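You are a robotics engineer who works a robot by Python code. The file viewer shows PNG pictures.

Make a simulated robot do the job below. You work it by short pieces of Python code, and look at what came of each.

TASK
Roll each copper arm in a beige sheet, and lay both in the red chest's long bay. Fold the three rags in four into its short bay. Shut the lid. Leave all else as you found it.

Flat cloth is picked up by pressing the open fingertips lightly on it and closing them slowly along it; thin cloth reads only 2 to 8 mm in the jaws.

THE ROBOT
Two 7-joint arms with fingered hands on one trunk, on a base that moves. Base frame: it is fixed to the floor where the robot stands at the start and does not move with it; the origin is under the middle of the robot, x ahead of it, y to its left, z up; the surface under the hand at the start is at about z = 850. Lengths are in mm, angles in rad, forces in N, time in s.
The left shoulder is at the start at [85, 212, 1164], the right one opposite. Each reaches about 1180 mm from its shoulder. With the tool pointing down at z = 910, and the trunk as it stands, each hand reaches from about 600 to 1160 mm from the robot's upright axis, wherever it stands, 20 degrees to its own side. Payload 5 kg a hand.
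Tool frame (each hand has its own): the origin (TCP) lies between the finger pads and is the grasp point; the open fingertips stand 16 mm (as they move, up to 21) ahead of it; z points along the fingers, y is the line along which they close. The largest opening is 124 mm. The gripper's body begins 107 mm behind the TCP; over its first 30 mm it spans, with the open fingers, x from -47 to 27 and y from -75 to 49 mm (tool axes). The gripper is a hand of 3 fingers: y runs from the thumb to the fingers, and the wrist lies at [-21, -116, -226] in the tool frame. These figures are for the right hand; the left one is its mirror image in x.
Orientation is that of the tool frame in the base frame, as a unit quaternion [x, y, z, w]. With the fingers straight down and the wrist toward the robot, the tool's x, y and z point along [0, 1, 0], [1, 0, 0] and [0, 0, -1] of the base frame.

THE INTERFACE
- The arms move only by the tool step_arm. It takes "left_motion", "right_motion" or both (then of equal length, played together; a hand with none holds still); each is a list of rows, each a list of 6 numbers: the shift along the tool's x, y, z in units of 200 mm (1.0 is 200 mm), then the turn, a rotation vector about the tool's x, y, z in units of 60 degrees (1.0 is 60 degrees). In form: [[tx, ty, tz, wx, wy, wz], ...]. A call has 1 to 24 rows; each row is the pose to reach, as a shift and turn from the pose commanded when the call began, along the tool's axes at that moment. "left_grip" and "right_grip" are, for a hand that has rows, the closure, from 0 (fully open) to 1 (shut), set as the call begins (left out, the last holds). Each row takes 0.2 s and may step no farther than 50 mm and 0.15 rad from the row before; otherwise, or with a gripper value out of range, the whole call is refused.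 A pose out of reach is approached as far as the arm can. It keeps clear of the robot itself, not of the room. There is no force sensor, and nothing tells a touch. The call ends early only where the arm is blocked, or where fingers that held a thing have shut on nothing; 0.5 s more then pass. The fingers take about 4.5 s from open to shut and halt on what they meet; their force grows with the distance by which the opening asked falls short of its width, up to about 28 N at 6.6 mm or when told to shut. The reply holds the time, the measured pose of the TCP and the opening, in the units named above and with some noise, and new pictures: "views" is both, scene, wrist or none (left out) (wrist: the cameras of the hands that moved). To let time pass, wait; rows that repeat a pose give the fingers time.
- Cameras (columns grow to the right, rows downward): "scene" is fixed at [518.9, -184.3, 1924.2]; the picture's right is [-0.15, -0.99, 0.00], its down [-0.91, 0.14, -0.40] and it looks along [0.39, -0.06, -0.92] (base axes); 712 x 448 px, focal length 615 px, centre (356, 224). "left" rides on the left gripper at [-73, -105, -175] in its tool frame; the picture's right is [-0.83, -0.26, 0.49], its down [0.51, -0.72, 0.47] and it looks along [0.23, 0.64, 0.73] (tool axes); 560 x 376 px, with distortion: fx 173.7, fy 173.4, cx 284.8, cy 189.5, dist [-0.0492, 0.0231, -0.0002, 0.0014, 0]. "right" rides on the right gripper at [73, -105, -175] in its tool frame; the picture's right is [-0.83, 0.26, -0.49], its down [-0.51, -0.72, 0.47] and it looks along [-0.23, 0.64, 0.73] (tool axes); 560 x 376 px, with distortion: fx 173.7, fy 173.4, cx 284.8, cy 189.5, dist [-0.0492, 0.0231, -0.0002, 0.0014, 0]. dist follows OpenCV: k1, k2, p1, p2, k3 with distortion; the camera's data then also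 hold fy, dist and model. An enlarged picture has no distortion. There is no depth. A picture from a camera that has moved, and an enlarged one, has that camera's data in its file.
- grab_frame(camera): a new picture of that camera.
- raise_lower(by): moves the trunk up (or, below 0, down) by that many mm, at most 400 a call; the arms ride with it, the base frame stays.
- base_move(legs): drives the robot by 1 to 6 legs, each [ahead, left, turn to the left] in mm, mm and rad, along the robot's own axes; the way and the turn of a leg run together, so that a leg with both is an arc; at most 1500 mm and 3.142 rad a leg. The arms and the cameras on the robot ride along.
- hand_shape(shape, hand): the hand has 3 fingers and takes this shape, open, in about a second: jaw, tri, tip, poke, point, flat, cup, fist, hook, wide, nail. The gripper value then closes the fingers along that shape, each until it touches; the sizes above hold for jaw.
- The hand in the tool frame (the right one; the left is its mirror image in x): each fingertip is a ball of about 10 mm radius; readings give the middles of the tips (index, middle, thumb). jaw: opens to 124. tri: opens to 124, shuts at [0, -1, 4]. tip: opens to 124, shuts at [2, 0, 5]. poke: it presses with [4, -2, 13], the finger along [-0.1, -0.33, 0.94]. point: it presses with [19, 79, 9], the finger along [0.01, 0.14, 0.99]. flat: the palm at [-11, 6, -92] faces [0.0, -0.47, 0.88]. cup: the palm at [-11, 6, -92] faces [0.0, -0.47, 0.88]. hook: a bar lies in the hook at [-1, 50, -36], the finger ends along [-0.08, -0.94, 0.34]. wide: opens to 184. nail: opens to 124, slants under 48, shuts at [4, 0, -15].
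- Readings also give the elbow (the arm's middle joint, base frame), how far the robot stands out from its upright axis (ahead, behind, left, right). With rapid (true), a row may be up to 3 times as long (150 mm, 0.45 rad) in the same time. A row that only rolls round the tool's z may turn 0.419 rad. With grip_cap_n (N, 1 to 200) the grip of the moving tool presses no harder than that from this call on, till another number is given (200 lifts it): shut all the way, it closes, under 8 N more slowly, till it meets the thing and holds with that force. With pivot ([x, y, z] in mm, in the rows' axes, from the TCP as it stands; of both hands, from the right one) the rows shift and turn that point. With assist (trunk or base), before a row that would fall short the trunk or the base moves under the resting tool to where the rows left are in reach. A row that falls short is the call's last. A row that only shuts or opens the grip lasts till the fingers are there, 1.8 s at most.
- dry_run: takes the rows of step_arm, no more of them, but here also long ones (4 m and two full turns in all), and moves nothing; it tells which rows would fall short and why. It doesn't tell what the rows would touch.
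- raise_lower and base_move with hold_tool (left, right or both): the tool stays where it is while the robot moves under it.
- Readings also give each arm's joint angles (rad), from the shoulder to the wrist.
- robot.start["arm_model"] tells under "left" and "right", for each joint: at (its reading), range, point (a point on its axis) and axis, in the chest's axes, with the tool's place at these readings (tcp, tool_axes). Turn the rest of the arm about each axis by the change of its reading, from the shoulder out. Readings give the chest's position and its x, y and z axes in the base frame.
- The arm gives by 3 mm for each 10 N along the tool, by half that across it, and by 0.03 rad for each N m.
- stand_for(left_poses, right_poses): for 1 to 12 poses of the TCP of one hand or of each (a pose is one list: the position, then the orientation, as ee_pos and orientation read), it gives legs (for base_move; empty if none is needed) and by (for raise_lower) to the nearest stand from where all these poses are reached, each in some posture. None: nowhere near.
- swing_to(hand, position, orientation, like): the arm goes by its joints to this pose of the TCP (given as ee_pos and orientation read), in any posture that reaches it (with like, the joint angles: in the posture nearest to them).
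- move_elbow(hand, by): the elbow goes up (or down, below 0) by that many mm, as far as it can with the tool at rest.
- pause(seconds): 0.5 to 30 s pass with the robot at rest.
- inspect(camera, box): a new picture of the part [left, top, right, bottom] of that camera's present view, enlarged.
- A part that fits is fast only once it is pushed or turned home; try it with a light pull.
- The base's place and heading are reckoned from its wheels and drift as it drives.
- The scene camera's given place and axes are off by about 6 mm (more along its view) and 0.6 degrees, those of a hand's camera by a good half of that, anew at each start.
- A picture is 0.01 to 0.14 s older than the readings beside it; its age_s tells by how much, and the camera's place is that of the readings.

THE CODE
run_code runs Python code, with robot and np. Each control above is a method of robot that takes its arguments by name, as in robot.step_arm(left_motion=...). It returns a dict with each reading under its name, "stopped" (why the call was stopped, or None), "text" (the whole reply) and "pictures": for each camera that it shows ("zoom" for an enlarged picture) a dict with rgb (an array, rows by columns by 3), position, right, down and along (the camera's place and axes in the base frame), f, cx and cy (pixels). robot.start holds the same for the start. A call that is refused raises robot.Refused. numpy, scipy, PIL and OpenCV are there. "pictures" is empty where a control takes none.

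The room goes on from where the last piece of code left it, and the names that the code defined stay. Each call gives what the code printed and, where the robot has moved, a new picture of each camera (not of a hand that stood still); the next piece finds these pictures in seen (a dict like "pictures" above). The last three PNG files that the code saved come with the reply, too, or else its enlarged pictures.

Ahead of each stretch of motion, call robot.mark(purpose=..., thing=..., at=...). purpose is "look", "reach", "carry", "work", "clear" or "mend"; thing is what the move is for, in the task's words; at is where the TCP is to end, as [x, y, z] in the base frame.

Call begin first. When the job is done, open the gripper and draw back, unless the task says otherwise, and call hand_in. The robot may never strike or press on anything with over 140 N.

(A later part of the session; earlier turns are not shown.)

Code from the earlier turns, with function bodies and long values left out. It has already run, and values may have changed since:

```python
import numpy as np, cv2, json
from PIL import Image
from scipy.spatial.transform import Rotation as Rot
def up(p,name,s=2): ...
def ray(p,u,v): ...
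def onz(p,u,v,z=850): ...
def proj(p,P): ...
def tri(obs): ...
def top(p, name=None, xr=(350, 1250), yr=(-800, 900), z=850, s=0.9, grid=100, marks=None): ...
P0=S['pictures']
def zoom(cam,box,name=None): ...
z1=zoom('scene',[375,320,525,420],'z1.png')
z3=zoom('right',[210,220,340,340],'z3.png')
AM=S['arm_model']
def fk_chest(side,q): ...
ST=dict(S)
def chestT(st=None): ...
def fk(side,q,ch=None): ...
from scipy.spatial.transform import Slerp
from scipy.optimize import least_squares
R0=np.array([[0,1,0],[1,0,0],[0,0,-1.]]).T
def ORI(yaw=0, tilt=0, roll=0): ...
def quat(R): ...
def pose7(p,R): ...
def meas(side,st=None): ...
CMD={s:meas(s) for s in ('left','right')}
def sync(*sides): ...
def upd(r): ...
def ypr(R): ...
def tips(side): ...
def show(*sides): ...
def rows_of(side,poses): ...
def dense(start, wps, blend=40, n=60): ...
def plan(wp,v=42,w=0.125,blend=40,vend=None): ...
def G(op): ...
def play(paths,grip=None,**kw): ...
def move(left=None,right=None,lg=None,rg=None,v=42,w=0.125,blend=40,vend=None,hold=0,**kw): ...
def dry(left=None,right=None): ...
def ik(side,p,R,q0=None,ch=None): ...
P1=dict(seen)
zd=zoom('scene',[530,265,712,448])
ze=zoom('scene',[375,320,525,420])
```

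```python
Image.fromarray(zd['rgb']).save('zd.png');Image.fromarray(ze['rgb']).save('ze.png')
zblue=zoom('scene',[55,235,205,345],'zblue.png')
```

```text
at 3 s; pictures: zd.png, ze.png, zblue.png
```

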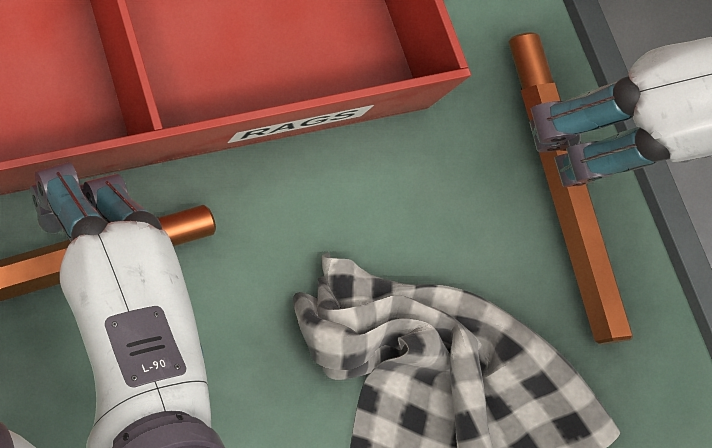

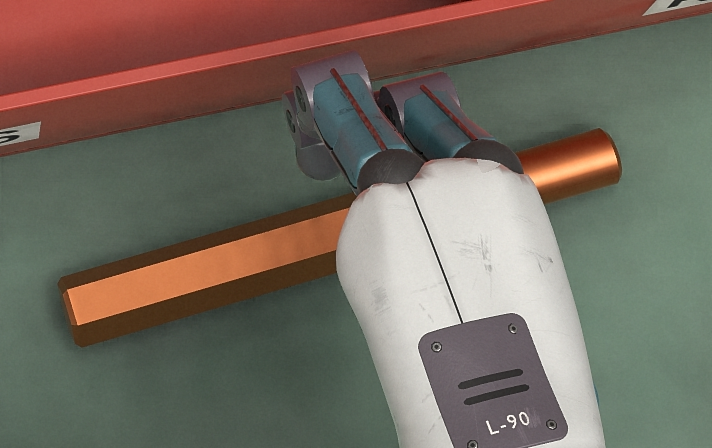

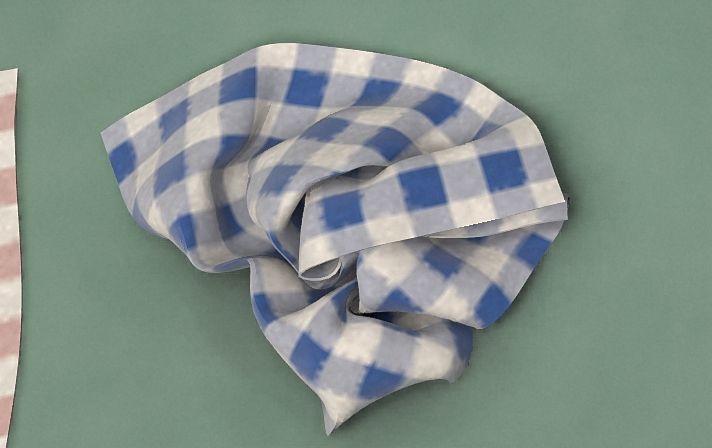

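```python
def mont(ps,name,cols=2,s=1.0,ticks=True):
    ims=[]
    for p in ps:
        im=np.ascontiguousarray((p['rgb'] if isinstance(p,dict) else p).copy())
        if s!=1: im=cv2.resize(im,None,fx=s,fy=s,interpolation=cv2.INTER_CUBIC)
        ims.append(im)
    H=max(i.shape[0] for i in ims);W=max(i.shape[1] for i in ims)
    rows=int(np.ceil(len(ims)/cols)); M=np.zeros((H*rows,W*cols,3),np.uint8)
    for k,i in enumerate(ims): M[(k//cols)*H:(k//cols)*H+i.shape[0],(k%cols)*W:(k%cols)*W+i.shape[1]]=i
    Image.fromarray(M).save(name); return W,H
def zat(cam,P,half,ref=None):
    p=ref or robot.grab_frame(camera=cam)['pictures'][cam]
    u,v=proj(p,P); H,W=p['rgb'].shape[:2]; hv=half*H/W
    u=np.clip(u,half,W-half);v=np.clip(v,hv,H-hv)
    return zoom(cam,[u-half,v-hv,u+half,v+hv])
L1=zoom('left',[335,120,465,240]); L2=zoom('left',[420,60,560,160]); L3=zoom('left',[120,240,240,330]); L4=zoom('left',[230,170,325,290])
print(mont([L1,L2,L3,L4],'mL.png'))
R1=zoom('right',[255,85,350,165]); R2=zoom('right',[260,15,355,100]); R3=zoom('right',[160,150,255,230]); R4=zoom('right',[250,175,345,280])
print(mont([R1,R2,R3,R4],'mR.png'))
S1=zoom('scene',[500,265,660,345]); S2=zoom('scene',[595,355,712,448]); S3=zoom('scene',[225,335,385,415]); S4=zoom('scene',[0,360,120,440])
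print(mont([S1,S2,S3,S4],'mS.png'))
```

```text
(560, 375)
(560, 375)
(712, 448)
at 3 s; pictures: mL.png, mR.png, mS.png
```

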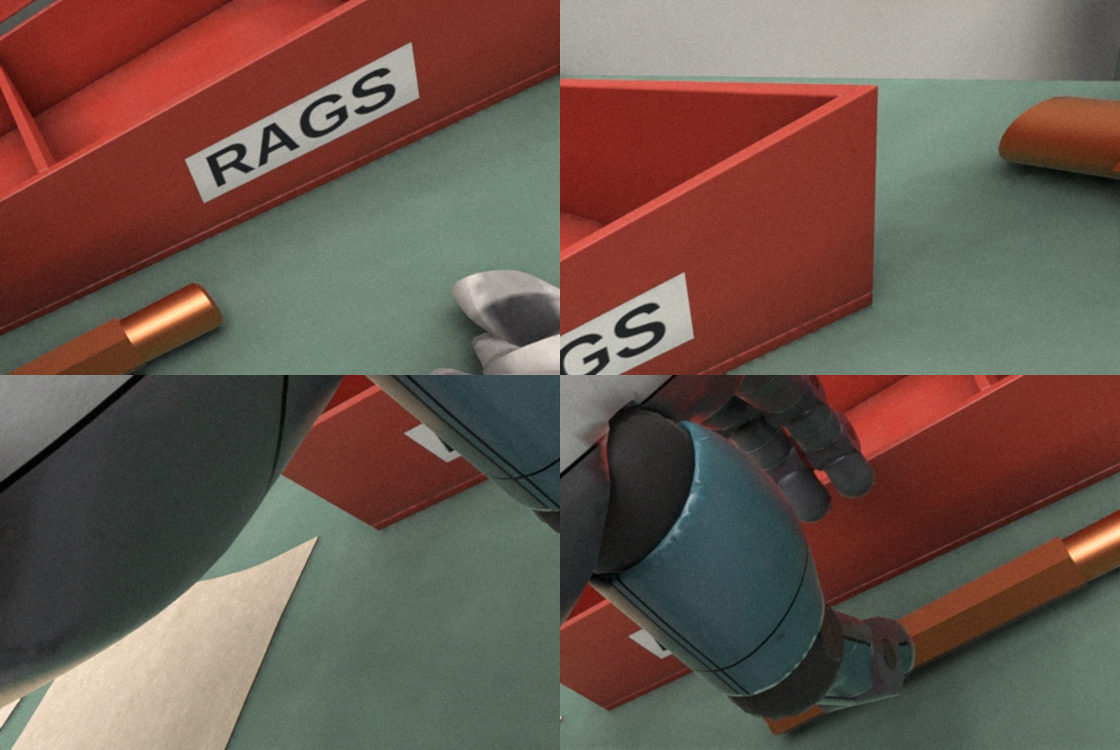

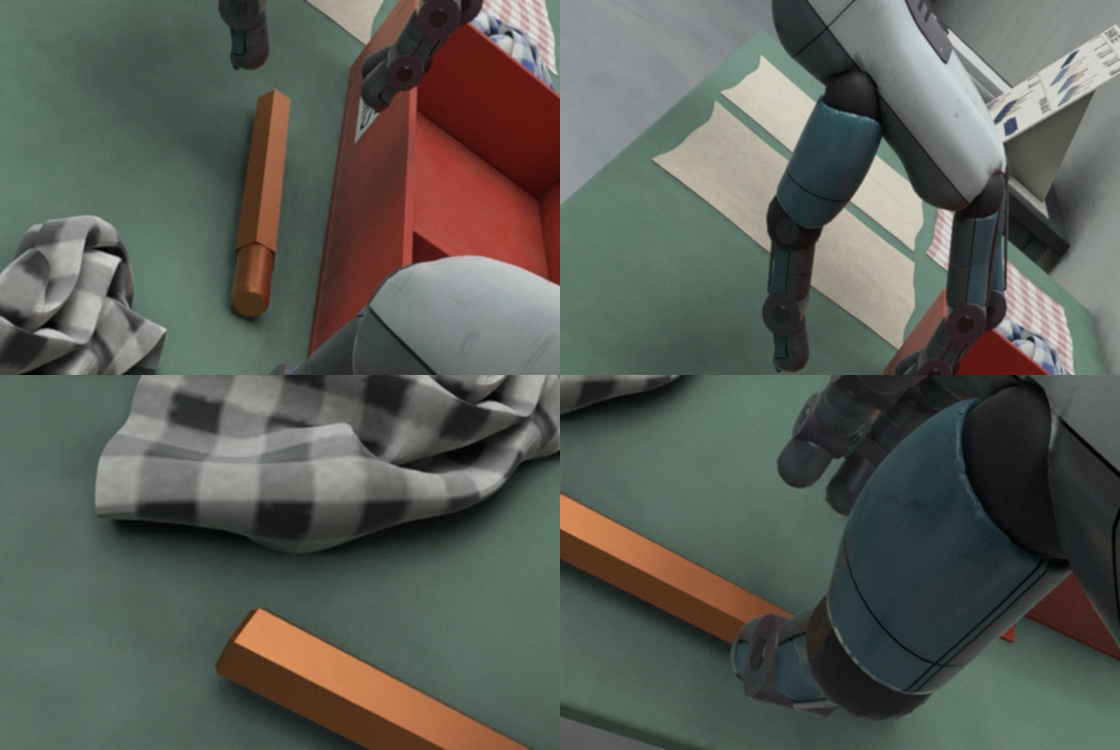

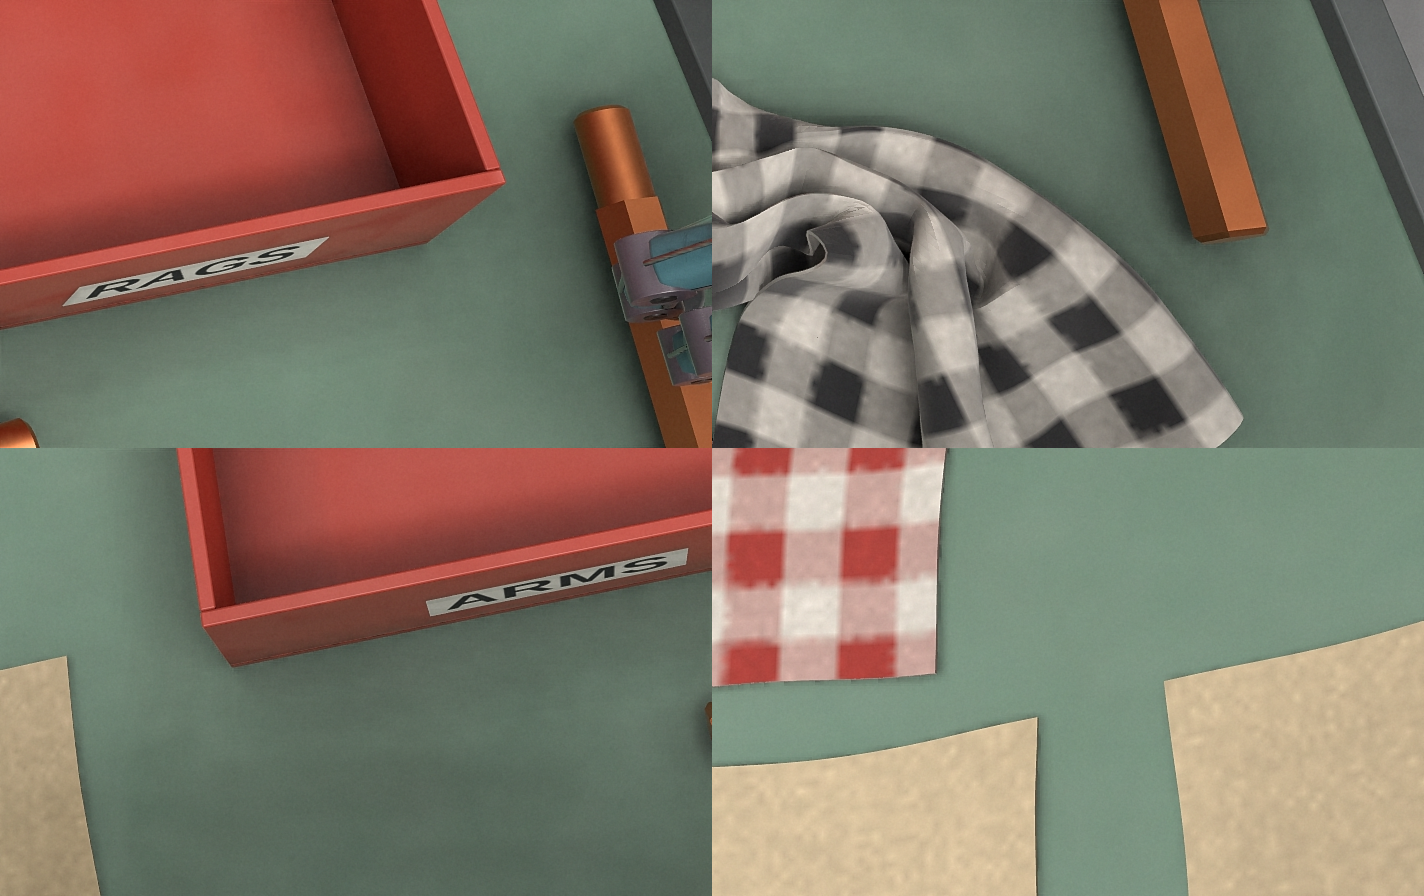

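```python
OBS={
'rTL':[('L1',L1,185,159),('S',S1,80,285)],'rBL':[('L1',L1,204,204),('S',S1,62,307)],
'rTR':[('L1',L1,411,42),('L1',L2,125,272),('S',S1,330,237)],'rBR':[('L1',L1,419,98),('L1',L2,133,337),('S',S1,306,259)],
'cFRt':[('L1',L2,317,86),('S',S1,505,181)],'cFRb':[('L1',L2,312,305),('S',S1,428,243)],
'cFLb':[('L1',L3,379,154),('S',S3,233,219),('L0',P0['left'],391.5,230.5),('R0',P0['right'],120.5,150.5)],
'cFLt':[('S',S3,204,179),('L0',P0['left'],390.5,220),('R0',P0['right'],113.5,128)],
'cBLt':[('S',P0['scene'],253,235.5),('L0',P0['left'],337,158.5),('R0',P0['right'],172.5,92)],
'aTL':[('L1',L3,404,58),('S',S3,426,154)],'aBR':[('R1',R1,356,143),('S',S3,686,115)],
'sAfr':[('L1',L3,317,161),('S',S3,67,208),('R1',R1,366,44),('R1',R2,339,349),('L0',P0['left'],364,238),('R0',P0['right'],98.5,134)],
'sAfl':[('R1',R2,353,262),('S',S4,452,233)],'sBfr':[('R1',R2,352,250),('S',S4,326,269)],
'r2a':[('R1',R3,260,233),('S',S2,516,229)],'r2b':[('R1',R3,235,266),('S',S2,554,227)],
'r1n':[('R1',R1,255,241),('S',z1,526,194)],'r1f':[('S',z1,514,160),('L1',L4,499,162)],
'lidL':[('S',P0['scene'],222,144),('L0',P0['left'],297,82)],'lidR':[('S',P0['scene'],607,77),('R0',P0['right'],362.5,130.5),('R1',P1['right'],444,66)],
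}
ZT={'cFRb':0,'cFLb':0,'sAfr':1.5,'sAfl':1.5,'sBfr':1.5,'r2a':23,'r2b':23,'r1n':23,'r1f':23}
def corr(p,d):
    B=np.array([p['right'],p['down'],p['along']]).T; q=dict(p)
    B2=B@Rot.from_rotvec(np.radians(d[3:])).as_matrix()
    q['position']=np.array(p['position'])+B@d[:3]; q['right'],q['down'],q['along']=B2.T
    return q
names=list(OBS); X0=np.array([tri([o[1:] for o in OBS[n]])[0] for n in names])
cams=['S','L','R','L0','L1','R0','R1']; sig=np.array([[6,6,9,.6,.6,.6]]+[[3,3,3,.35,.35,.35]]*2+[[2,2,2,.25,.25,.25]]*4)
def res(x):
    D=dict(zip(cams,x[:42].reshape(7,6))); zt=x[42]; X=x[43:].reshape(-1,3); out=[(x[:42].reshape(7,6)/sig).ravel(),[(zt-850)/5]]
    for n,Xn in zip(names,X):
        for c,p,u,v in OBS[n]:
            d=D['S'] if c=='S' else D[c[0]]+D[c]
            out.append((proj(corr(p,d),Xn)-[u,v])/(0.7 if p['f'] in(173.7,615.4) else 1.8))
        if n in ZT: out.append([(Xn[2]-zt-ZT[n])/.7])
    return np.concatenate(out)
sol=least_squares(res,np.r_[np.zeros(42),850,X0.ravel()],loss='soft_l1')
DC=dict(zip(cams,sol.x[:42].reshape(7,6)));print(DC,'table',sol.x[42],'rms',np.sqrt(np.mean(sol.fun**2)))
print('sd table',np.sqrt(np.linalg.inv(sol.jac.T@sol.jac)[42,42]))
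LM=dict(zip(names,sol.x[43:].reshape(-1,3)))
for n in names: print(n,LM[n].round(1))
for s_,z_ in (('left',L4),('right',R4)): print(proj(corr(z_,DC[s_[0].upper()]),tips(s_)))
```

```text
{'S': array([-10.927,   0.062,  -5.408,   0.267,   0.042,  -0.568]), 'L': array([ 0.051, -0.103, -0.195, -0.057,  0.195,  0.026]), 'R': array([ 1.35 ,  4.876,  0.001, -0.139, -2.984,  2.002]), 'L0': array([-0.212,  0.822,  1.204, -0.11 , -0.025,  0.028]), 'L1': array([ 0.235, -0.881, -1.348,  0.075,  0.124, -0.014]), 'R0': array([-2.102,  8.184, 26.719, -0.354, -0.046,  0.326]), 'R1': array([ 30.511,  -0.882, -26.056,   0.166,  -0.156,  -0.023])} table 850.7701432500061 rms 16.25072452422692
sd table 3.2740018833992894
rTL [ 748.5 -489.7  905.6]
rBL [ 747.7 -489.7  875.2]
rTR [ 753.1 -589.7  906.6]
rBR [ 752.6 -589.4  877.1]
cFRt [ 758.1 -649.5  935.9]
cFRb [ 758.1 -650.3  850.8]
cFLb [724.2 -70.4 850.9]
cFLt [725.9 -69.1 925.9]
cBLt [960.1 -55.8 916.5]
aTL [ 727.7 -149.   905.3]
aBR [ 734.6 -249.1  876.5]
sAfr [737.   -6.4 852.6]
sAfl [724.9 262.9 852.2]
sBfr [719.5 300.  852.2]
r2a [ 580.3 -717.5  873.6]
r2b [ 579.3 -731.7  873. ]
r1n [ 687.1 -429.1  874.4]
r1f [ 700.3 -428.   873.8]
lidL [1000.   -51.5 1165.2]
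lidR [ 828.3 -561.2 1185.8]
[[295.558  93.442]
 [252.294 117.807]
 [330.065 262.791]]
[[273.309  77.379]
 [324.666 101.327]
 [242.919 264.29 ]]
at 3 s; pictures: none, as the robot has not moved
```

```python
OBS['lidR']=[('S',P0['scene'],607,77),('R0',P0['right'],362.5,130.5)]
OBS['lidL']=[('S',P0['scene'],222,144),('L0',P0['left'],297,82),('R1',P1['right'],444,66)]
X0=np.array([tri([o[1:] for o in OBS[n]])[0] for n in names])
sol=least_squares(res,np.r_[np.zeros(42),850,X0.ravel()],loss='soft_l1',x_scale='jac')
DC=dict(zip(cams,sol.x[:42].reshape(7,6)));print(DC,'table',sol.x[42],'rms',np.sqrt(np.mean(sol.fun**2)))
print('sd table',np.sqrt(np.linalg.inv(sol.jac.T@sol.jac)[42,42]))
LM=dict(zip(names,sol.x[43:].reshape(-1,3)))
for n in names:
    print(n,LM[n].round(1),[(c,(proj(corr(p,DC['S'] if c=='S' else DC[c[0]]+DC[c]),LM[n])-[u,v]).round(1).tolist()) for c,p,u,v in OBS[n]])
for s_,z_ in (('left',L4),('right',R4)): print(proj(z_,tips(s_)),proj(corr(z_,DC[s_[0].upper()]),tips(s_)))
```

```text
{'S': array([ 0.994, -1.086, -0.561,  0.207, -0.393, -0.437]), 'L': array([ 3.08 , -0.947,  0.285,  0.063,  0.213,  0.086]), 'R': array([ 0.204,  1.325, -2.62 , -0.108, -0.041,  0.057]), 'L0': array([ 0.23 , -0.196,  0.212,  0.051,  0.02 ,  0.1  ]), 'L1': array([ 0.78 , -0.207, -0.085, -0.019,  0.076, -0.051]), 'R0': array([-1.035,  0.507, -1.269, -0.039, -0.225, -0.039]), 'R1': array([ 1.17 ,  0.048,  0.195, -0.015,  0.181,  0.07 ])} table 849.3632149524868 rms 0.36319975656382136
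sd table 2.865984998741075
rTL [ 748.9 -492.   904.1] [('L1', [0.1, -0.1]), ('S', [-0.1, 0.0])]
rBL [ 748.2 -491.9  873.7] [('L1', [0.3, -0.3]), ('S', [-0.3, 0.1])]
rTR [ 753.5 -591.3  904.9] [('L1', [0.3, -0.1]), ('L1', [-0.5, 0.3]), ('S', [0.5, 0.0])]
rBR [ 752.9 -591.   875.6] [('L1', [-0.3, -0.9]), ('L1', [0.3, 0.7]), ('S', [-0.1, -0.0])]
cFRt [ 758.4 -650.8  934.1] [('L1', [-0.3, 0.1]), ('S', [0.5, 0.1])]
cFRb [ 758.4 -651.4  849.4] [('L1', [0.5, -0.1]), ('S', [-0.8, -0.2])]
cFLb [725.3 -74.4 849.5] [('L1', [0.6, -0.0]), ('S', [0.5, -0.3]), ('L0', [-0.3, 0.5]), ('R0', [-0.4, -0.0])]
cFLt [725.1 -74.  931.9] [('S', [1.0, -0.4]), ('L0', [-0.5, -0.1]), ('R0', [-1.1, 0.2])]
cBLt [954.1 -61.3 929.8] [('S', [-0.3, 0.2]), ('L0', [0.2, 0.0]), ('R0', [0.5, -0.1])]
aTL [ 728.4 -152.9  903.9] [('L1', [-0.1, 0.3]), ('S', [0.1, -0.2])]
aBR [ 735.4 -252.7  874.1] [('R1', [-1.5, -0.6]), ('S', [-0.0, -0.7])]
sAfr [737.6 -10.5 850.9] [('L1', [-0.4, -0.1]), ('S', [-0.9, 1.7]), ('R1', [1.6, 1.1]), ('R1', [0.7, 1.0]), ('L0', [0.7, -0.3]), ('R0', [0.4, 0.1])]
sAfl [725.9 259.8 850.8] [('R1', [-0.2, -0.6]), ('S', [0.0, -0.1])]
sBfr [720.6 297.  850.8] [('R1', [0.1, -0.2]), ('S', [0.0, -0.0])]
r2a [ 581.6 -717.5  872.5] [('R1', [0.5, 0.5]), ('S', [-0.0, 0.7])]
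r2b [ 580.7 -730.8  872.4] [('R1', [-0.3, -0.1]), ('S', [-0.1, -0.3])]
r1n [ 687.9 -432.4  872.1] [('R1', [0.3, -1.0]), ('S', [0.3, -0.2])]
r1f [ 701.  -430.5  872.4] [('S', [-0.0, 0.1]), ('L1', [0.0, -0.1])]
lidL [ 998.3  -57.8 1166.9] [('S', [-0.2, -0.0]), ('L0', [0.2, -0.2]), ('R1', [-0.2, 0.0])]
lidR [1031.2 -635.  1168.3] [('S', [-0.0, 0.0]), ('R0', [0.0, 0.0])]
[[297.469  93.764]
 [254.167 118.12 ]
 [331.976 263.363]] [[288.622  96.54 ]
 [245.424 120.969]
 [321.724 266.934]]
[[243.964  92.169]
 [293.978 117.331]
 [207.93  281.446]] [[243.812  87.17 ]
 [293.325 112.098]
 [208.324 272.819]]
at 3 s; pictures: none, as the robot has not moved
```

```python
def cS(p): return corr(p,DC['S'])
def cL(p): return corr(p,DC['L'])
def cR(p): return corr(p,DC['R'])
def onplane(p,u,v,P,n):
    o,d=ray(p,u,v); n=np.array(n,float); return o+d*((np.array(P)-o)@n)/(d@n)
pL,RL=meas('left')
def tl(p,u,v,xo):
    X=onplane(corr(p,DC['R']+DC['R1']),u,v,pL+RL[:,0]*xo,RL[:,0]); return (RL.T@(X-pL)).round(0)
for n,(p,u,v,xo) in dict(PIP=(R2,408,321,-20),PIPout=(R2,432,325,-15),DIP=(R1,404,73,-19),DIPout=(R1,420,85,-15),tip=(R1,377,95,-10),MCP=(R2,425,200,-20),MCPout=(R2,447,185,-10),prox=(R2,433,260,-10),thIP=(R2,221,317,-12),thIPout=(R2,202,315,-8),thtip=(R1,250,55,0),thMCP=(R2,232,230,-12),thout=(R2,212,215,0),thbase=(R2,262,100,0),wr=(R2,213,30,10)).items(): print(n,tl(p,u,v,xo))
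print('rod2 round end',onz(cS(S1),602,107,862),'shoulder',onz(cS(S1),625,199,872.5),onz(cS(S1),659,197,872.5))
print('rod1 end',onz(cS(z1),66,289,872.5),onz(cS(z1),77,324,872.5))
top(cS(P1['scene']),'t.png',xr=(450,1150),yr=(-850,450),s=1.1);
for n,(u,v) in dict(Anr=(92,158),Anl=(156,100),Bnr=(160,91),Bnl=(200,54),Tnl=(203,30)).items(): print(n,onz(corr(R2,DC['R']+DC['R1']),u,v,851))
```

```text
PIP [-20.  49. -41.]
PIPout [-15.  64. -40.]
DIP [-19.  42.  -9.]
DIPout [-15.  54.  -3.]
tip [-10.  34.  10.]
MCP [-20.  35. -94.]
MCPout [ -10.   44. -100.]
prox [-10.  52. -68.]
thIP [-12. -52. -17.]
thIPout [ -8. -63. -14.]
thtip [  0. -41.  10.]
thMCP [-12. -55. -60.]
thout [ -0. -67. -60.]
thbase [   0.  -53. -110.]
wr [  10.  -82. -128.]
rod2 round end [ 800.476 -733.048  862.   ] shoulder [ 759.365 -724.362  872.5  ] [ 758.243 -737.989  872.5  ]
rod1 end [ 677.557 -253.993  872.5  ] [ 664.382 -256.004  872.5  ]
Anr [448.272 -23.144 851.   ]
Anl [437.513 244.476 851.   ]
Bnr [431.722 282.357 851.   ]
Bnl [419.543 547.414 851.   ]
Tnl [392.588 672.171 851.   ]
at 3 s; pictures: t.png
```

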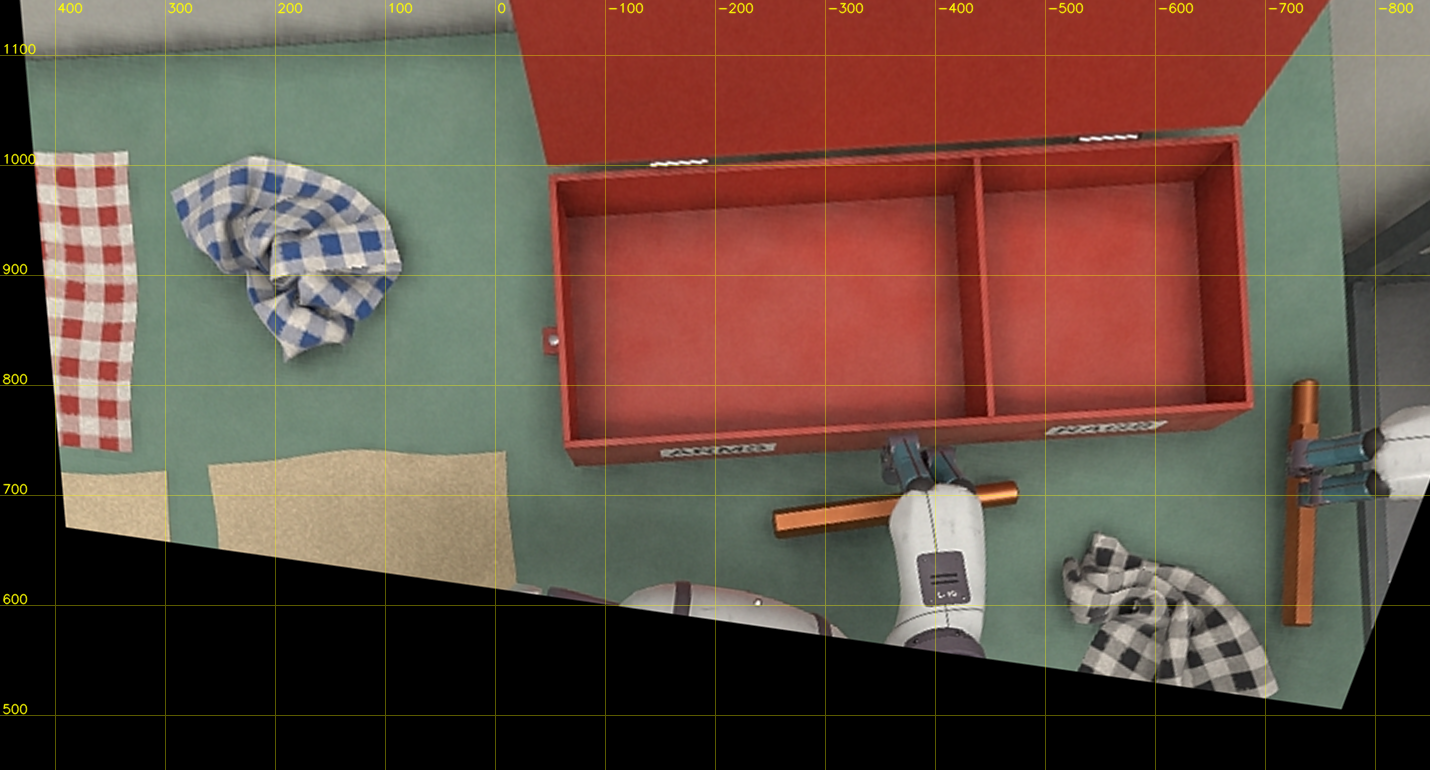

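```python
robot.mark(purpose='reach',thing='the two copper arms',at=[681.7,-359.5,872.5])
r=move(left=[((680.5,-359.5,915),ORI(7,15)),((681.7,-359.5,872.5),ORI(7,15))],right=[((684,-728.2,912),ORI(87.7,0)),((684,-728.2,865.5),ORI(87.7,0))],lg=G(44),rg=G(44),v=20)
show(); print(ST['left_fingertips'],ST['right_fingertips'])
a=zoom('left',[220,170,370,290]);b=zoom('right',[200,170,350,290]);mont([a,b],'m.png')
```

```text
left pos [ 680.7 -359.5  875.1] ytr [ 7.2 14.8 -0.3] err [-1.   0.   2.6] open 41.3 tips [[713.5, -363.6, 878.2], [709.9, -339.6, 878.1], [651.1, -362.8, 863.5]]
right pos [ 683.9 -727.6  868.7] ytr [87.5 -0.2 -0. ] err [-0.1  0.6  3.2] open 42.7 tips [[677.6, -696.0, 863.5], [700.4, -696.6, 864.2], [682.2, -760.5, 865.1]]
[[-8.2, 31.8, 5.2], [16.1, 31.2, 5.1], [0.5, -31.8, 3.6]] [[7.7, 31.3, 5.1], [-15.1, 31.7, 4.4], [0.3, -32.9, 3.7]]
at 5 s; pictures: scene, right, left, m.png
```

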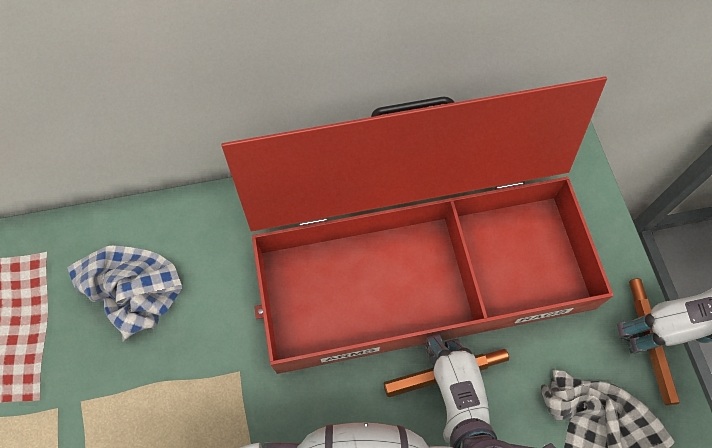

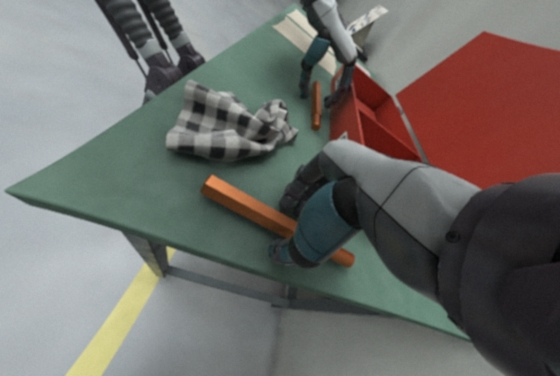

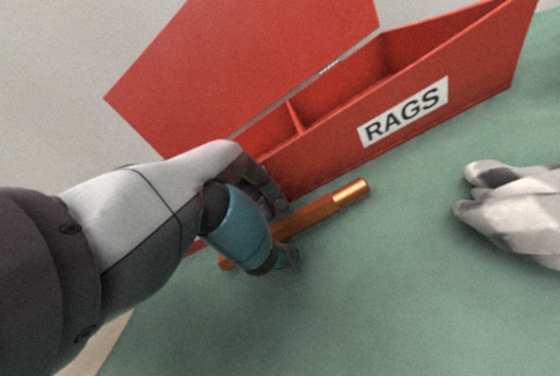

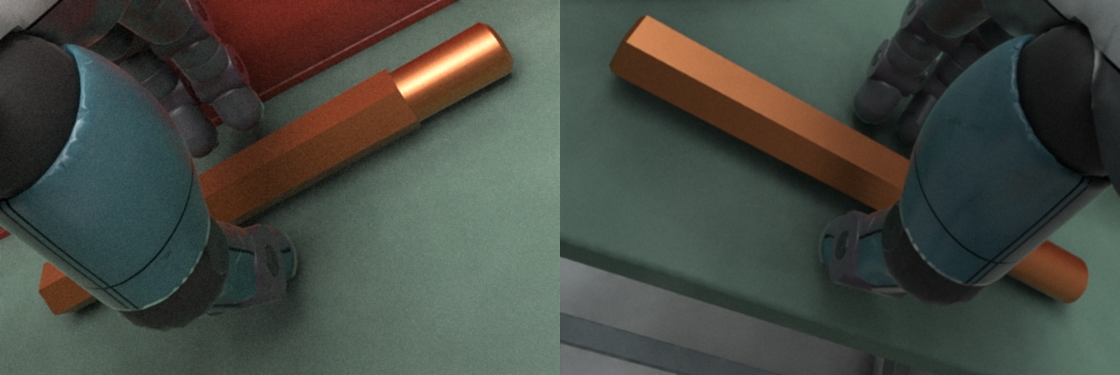

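```python
def hold(sides,n,grip=None,dp=None,**kw):
    pa={}
    for s in sides:
        p,R=CMD[s]; d=np.array(dp[s] if isinstance(dp,dict) else (dp if dp is not None else [0,0,0]),float)
        pa[s]=[(p+d*min(1,(i+1)/max(1,min(n,2))),R) for i in range(n)]
    return play(pa,grip,**kw)
r=hold(['left','right'],6,{'left':1,'right':1},dp=[0,0,2.7])
show(); print(ST['left_fingertips'],ST['right_fingertips'])
a=zoom('left',[220,170,370,290]);b=zoom('right',[200,170,350,290]);mont([a,b],'m.png')
```

```text
left pos [ 681.5 -359.1  876.1] ytr [ 7.  15.  -0.1] err [-0.2  0.4  0.9] open 16.2 tips [[703.0, -365.2, 875.8], [700.1, -340.7, 876.4], [666.5, -360.6, 869.3]]
right pos [ 684.2 -728.6  868.4] ytr [87.5 -0.2  0.1] err [ 0.2 -0.4  0.2] open 20.0 tips [[675.7, -708.9, 863.5], [700.5, -709.2, 863.4], [683.1, -750.9, 864.4]]
[[-8.7, 19.8, 5.6], [16.0, 20.1, 5.0], [0.4, -16.3, 2.7]] [[9.3, 19.3, 4.8], [-15.4, 20.1, 4.9], [0.1, -22.3, 4.1]]
at 7 s; pictures: scene, right, left, m.png
```

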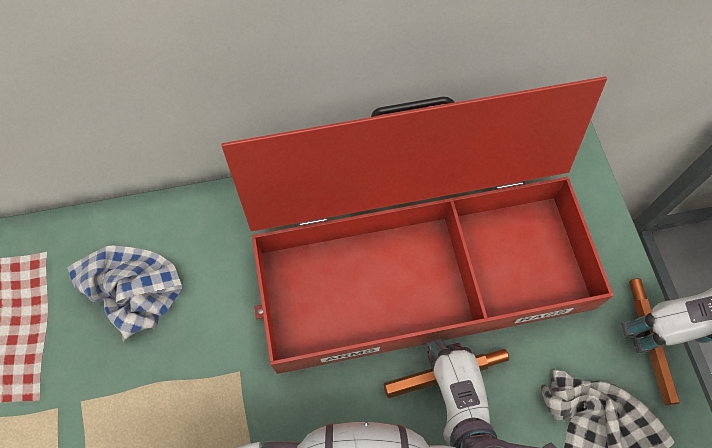

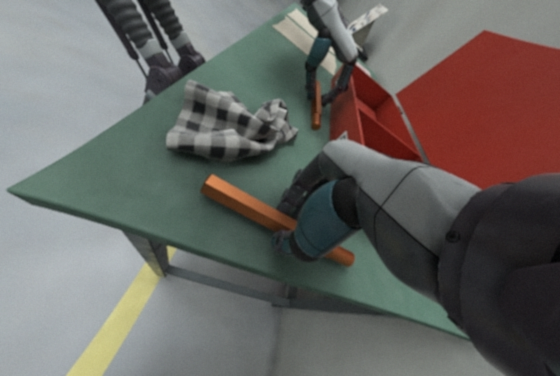

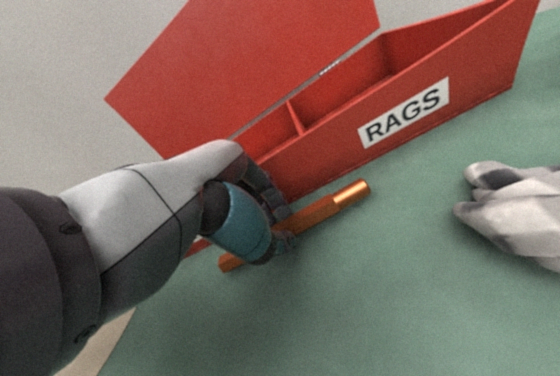

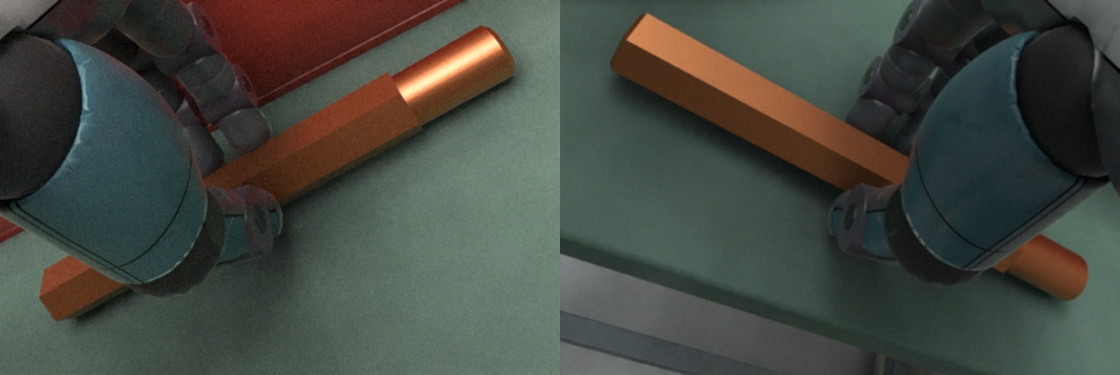

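```python
r=move(left=[((683,-359.5,869.8),ORI(7,6))],lg=G(31),v=3,w=0.05)
show('left')
r=hold(['left'],5,{'left':1})
show('left'); print(ST['left_fingertips'])
a=zoom('left',[220,170,370,290]);b=zoom('right',[275,40,365,140]);mont([a,b],'m.png')
```

```text
left pos [ 679.9 -359.1  870.6] ytr [ 7.2  7.  -0.1] err [-3.1  0.4  0.8] open 31.3 tips [[708.7, -364.5, 868.9], [703.4, -340.2, 869.2], [655.5, -362.2, 863.9]]
left pos [ 681.1 -359.8  871.2] ytr [6.8 6.5 0.1] err [-1.9 -0.3  1.4] open 22.7 tips [[706.4, -365.0, 869.2], [703.2, -340.9, 869.6], [664.9, -361.1, 866.1]]
[[-8.2, 24.1, 4.7], [16.1, 23.8, 4.4], [0.6, -16.7, 3.2]]
at 10 s; pictures: scene, left, m.png
```

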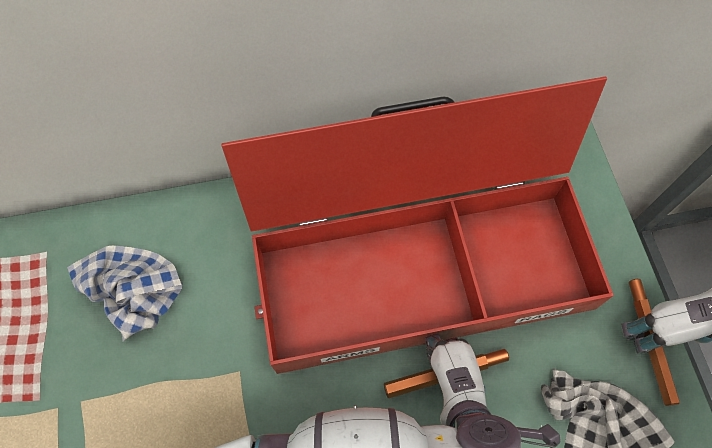

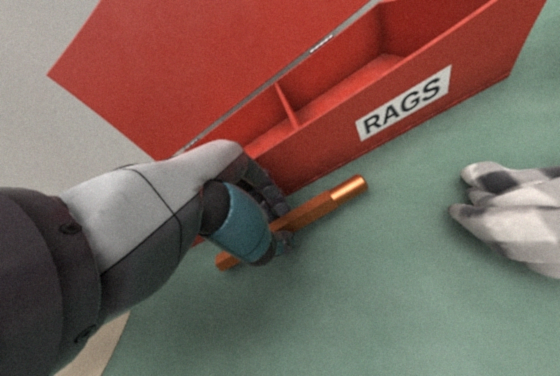

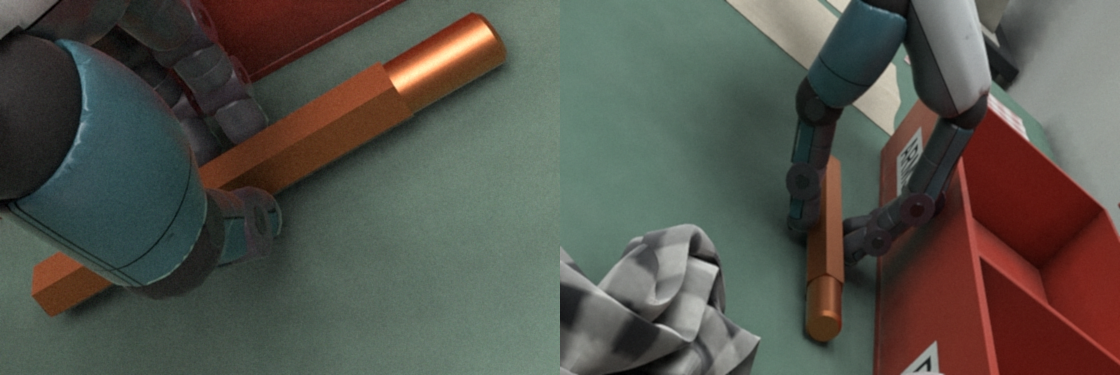

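```python
robot.mark(purpose='carry',thing='the two copper arms',at=[668,-360,905])
r=move(left=[((677,-360,878),ORI(7,6)),((668,-360.5,905),ORI(7,6))],right=[((684,-728.2,876),ORI(87.7)),((684,-728.2,903),ORI(87.7))],v=8)
show(); print(ST['left_fingertips'],ST['right_fingertips'])
a=zoom('left',[220,170,370,290]);b=zoom('right',[200,170,350,290]);c=zoom('right',[275,40,365,140]);mont([a,b,c],'m.png')
```

```text
STOP: stopped in row 7 (left hand): the held thing left the tool; the commanded pose is now the measured one
left pos [ 668.4 -360.5  904.3] ytr [6.8 6.1 0.2] err [0. 0. 0.] open 5.9 tips [[685.1, -366.5, 900.5], [683.3, -342.9, 901.4], [659.1, -361.5, 899.6]]
right pos [ 684.  -728.9  902.1] ytr [87.6 -0.1  0.1] err [0. 0. 0.] open 19.4 tips [[675.5, -709.2, 897.3], [700.2, -709.5, 897.1], [683.0, -751.2, 898.0]]
STOPPED stopped in row 7 (left hand): the held thing left the tool; the commanded pose is now the measured one
[[-8.0, 15.4, 5.4], [15.7, 16.5, 4.7], [0.1, -9.8, 3.7]] [[9.3, 19.3, 4.8], [-15.4, 20.1, 4.9], [0.1, -22.3, 4.1]]
at 12 s; pictures: scene, right, left, m.png
```

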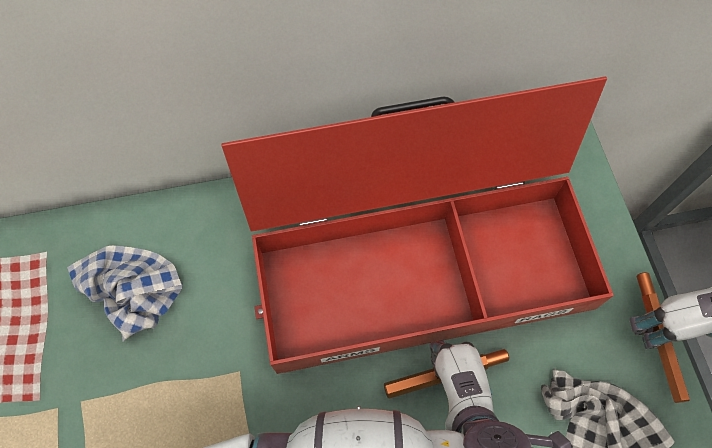

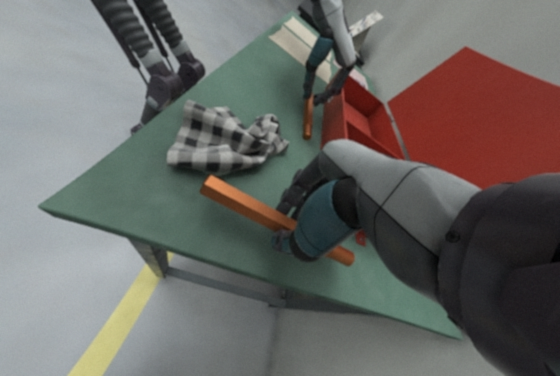

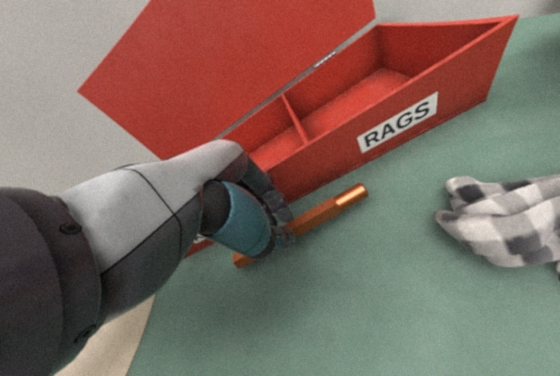

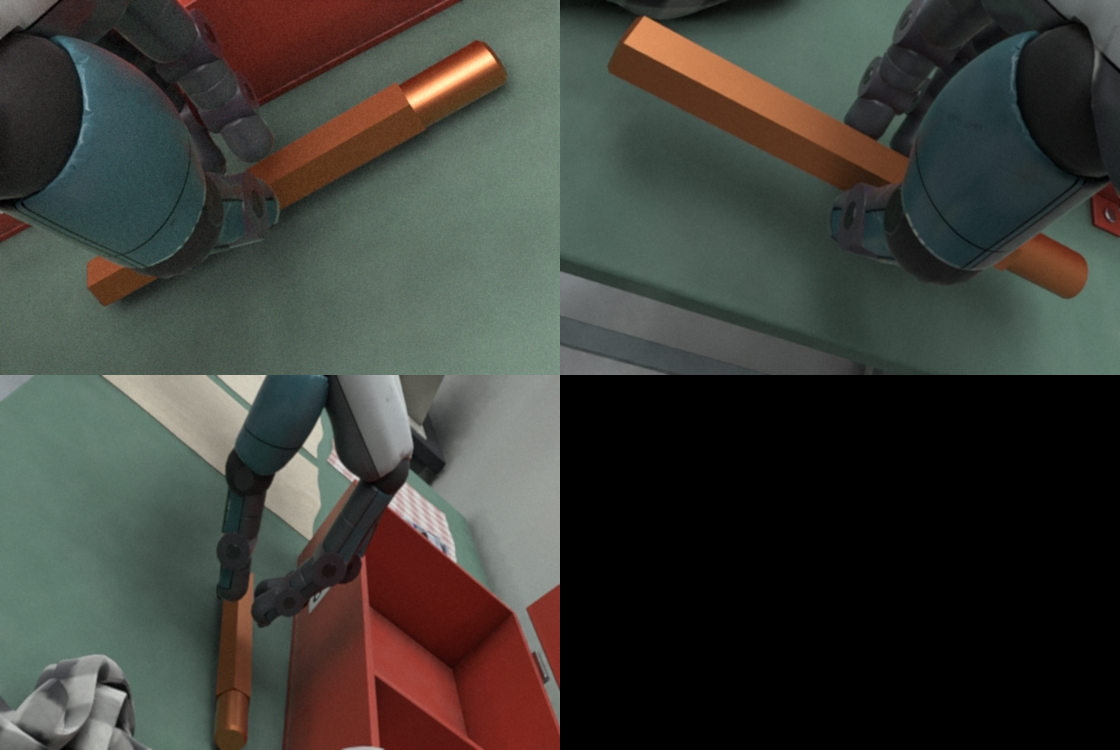

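```python
z=zoom('scene',[375,320,525,420]); Image.fromarray(np.vstack([z['rgb'],z1['rgb']])).save('m.png')
robot.mark(purpose='mend',thing='the copper arm by the chest',at=[650,-364,868])
r=move(left=[((678,-360,900),ORI(7,14))],lg=G(44),v=4,w=0.04,hold=1)
show('left')
r=move(left=[((679,-360,874.5),ORI(7,14))],v=10)
show('left')
```

```text
left pos [ 677.9 -359.2  900. ] ytr [ 6.8 13.9 -0.3] err [-0.1  0.8  0. ] open 41.3 tips [[709.5, -364.3, 903.3], [707.4, -339.6, 902.5], [647.6, -362.4, 888.5]]
left pos [ 679.2 -359.   875. ] ytr [ 6.8 14.  -0.2] err [0.2 1.  0.5] open 41.3 tips [[710.8, -364.1, 878.4], [708.7, -339.4, 877.6], [648.9, -362.2, 863.5]]
at 15 s; pictures: scene, left, m.png
```

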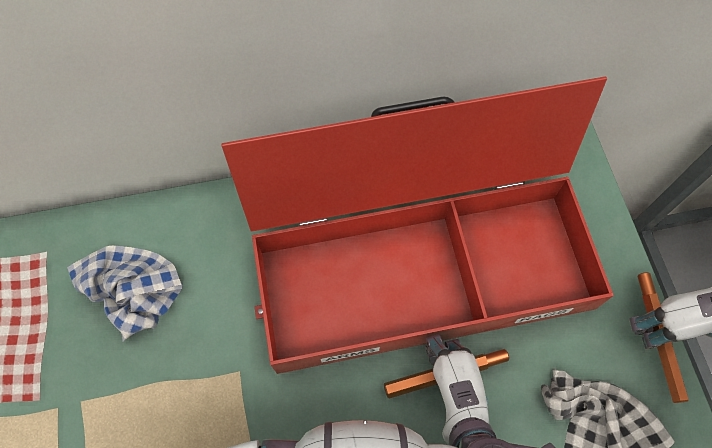

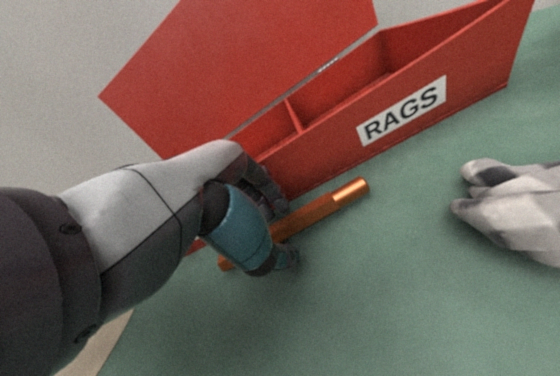

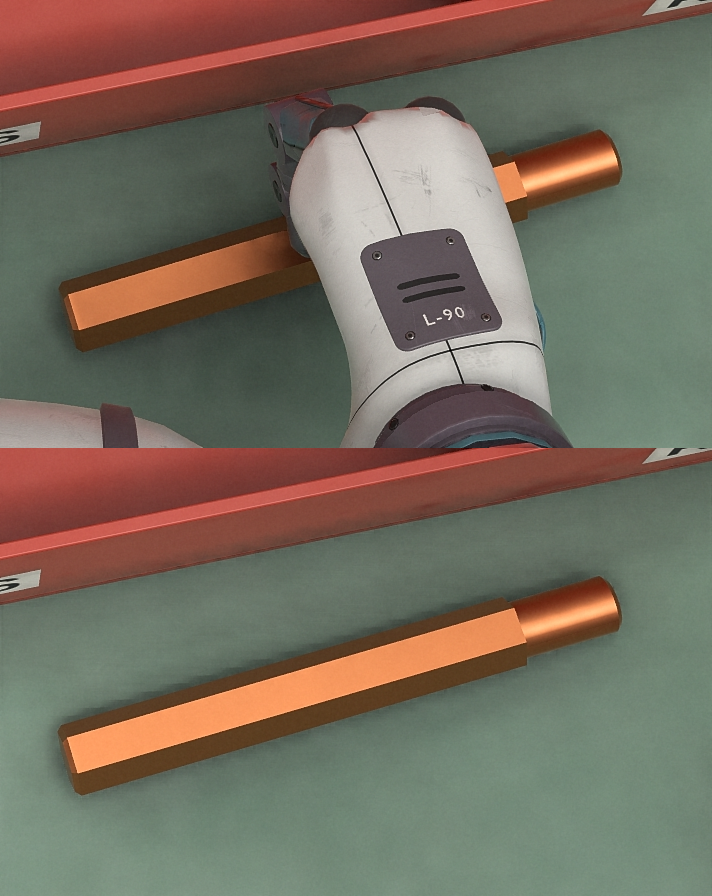

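```python
r=move(left=[((671,-360.8,872),ORI(7,8)),((660,-362.2,869),ORI(7,2)),((649,-363.5,867.6),ORI(7,-1))],lg=G(33),v=6,w=0.05)
show('left')
r=move(left=[((652,-363.1,867.6),ORI(7,-1))],lg=1,v=3,hold=3)
show('left');print(ST['left_fingertips'])
a=zoom('left',[220,170,370,290]);c=zoom('right',[275,40,365,140]);mont([a,c],'m.png')
```

```text
left pos [ 649.9 -362.9  868. ] ytr [ 7.2 -0.9  0.1] err [0.9 0.6 0.4] open 31.3 tips [[678.3, -368.9, 862.5], [674.3, -344.4, 863.3], [621.5, -366.4, 864.4]]
left pos [ 650.7 -362.5  868.8] ytr [ 7.1 -1.1 -0. ] err [-1.3  0.6  1.2] open 23.5 tips [[673.9, -368.3, 864.0], [671.2, -343.5, 864.7], [632.2, -365.0, 866.4]]
[[-8.6, 22.4, 4.4], [16.3, 22.8, 3.7], [-0.2, -18.6, 2.7]]
at 19 s; pictures: scene, left, m.png
```

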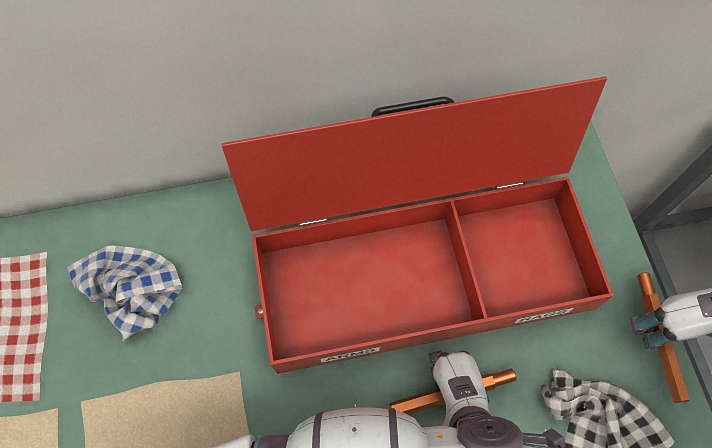

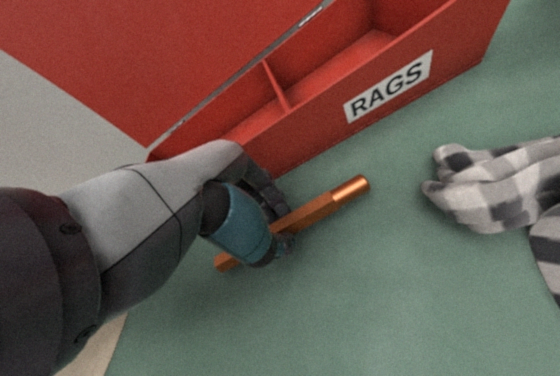

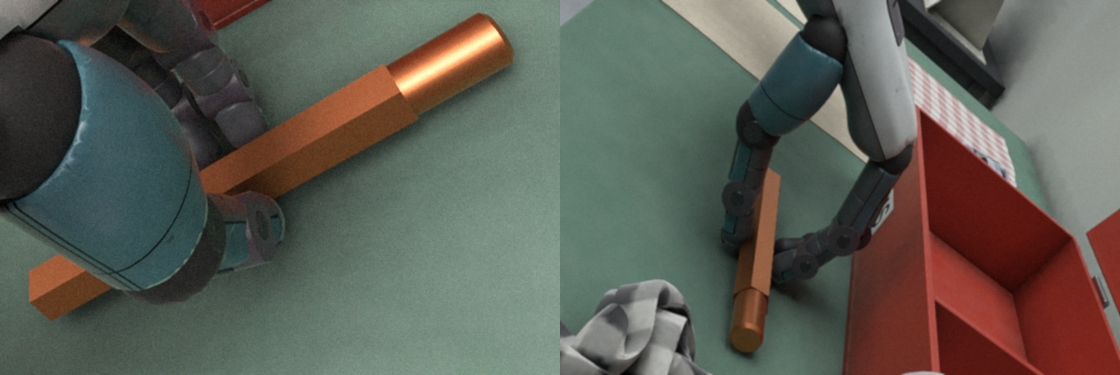

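```python
robot.mark(purpose='carry',thing='the two copper arms',at=[650,-363,905])
r=move(left=[((651,-363,905),ORI(7,-1))],v=9)
show(); print(ST['left_fingertips'],ST['right_fingertips'])
a=zoom('left',[220,170,370,290]);c=zoom('right',[275,40,365,140]);mont([a,c],'m.png')
for yc in (120,420):
    Lp=[pose7([x,yc+90,z],ORI(-5,t)) for x,z,t in [(790,880,0),(600,890,35),(660,860,15),(360,870,15)]]
    Rp=[pose7([x,yc-90,z],ORI(5,t)) for x,z,t in [(790,880,0),(600,890,35),(660,860,15),(360,870,15)]]
    print(robot.stand_for(left_poses=Lp,right_poses=Rp)['text'])
```

```text
STOP: stopped in row 6 (left hand): the held thing left the tool; the commanded pose is now the measured one
left pos [ 650.2 -361.8  904. ] ytr [ 7.1 -1.1 -0. ] err [0. 0. 0.] open 3.8 tips [[666.0, -368.0, 898.9], [661.0, -345.6, 899.1], [639.7, -363.2, 900.8]]
right pos [ 684.3 -728.9  901.6] ytr [87.5 -0.   0.1] err [ 0.3  0.  -0.5] open 18.6 tips [[675.8, -709.2, 896.8], [700.6, -709.5, 896.7], [682.2, -750.3, 898.1]]
STOPPED stopped in row 6 (left hand): the held thing left the tool; the commanded pose is now the measured one
[[-8.1, 15.0, 4.8], [14.7, 12.8, 4.7], [-0.1, -10.5, 3.4]] [[9.3, 19.3, 4.8], [-15.4, 20.1, 4.9], [1.1, -21.5, 3.5]]
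legs: []
by: 200.0
legs: [[75.0, 0.0, 0.0]]
by: 100.0
at 20 s; pictures: scene, left, m.png
```

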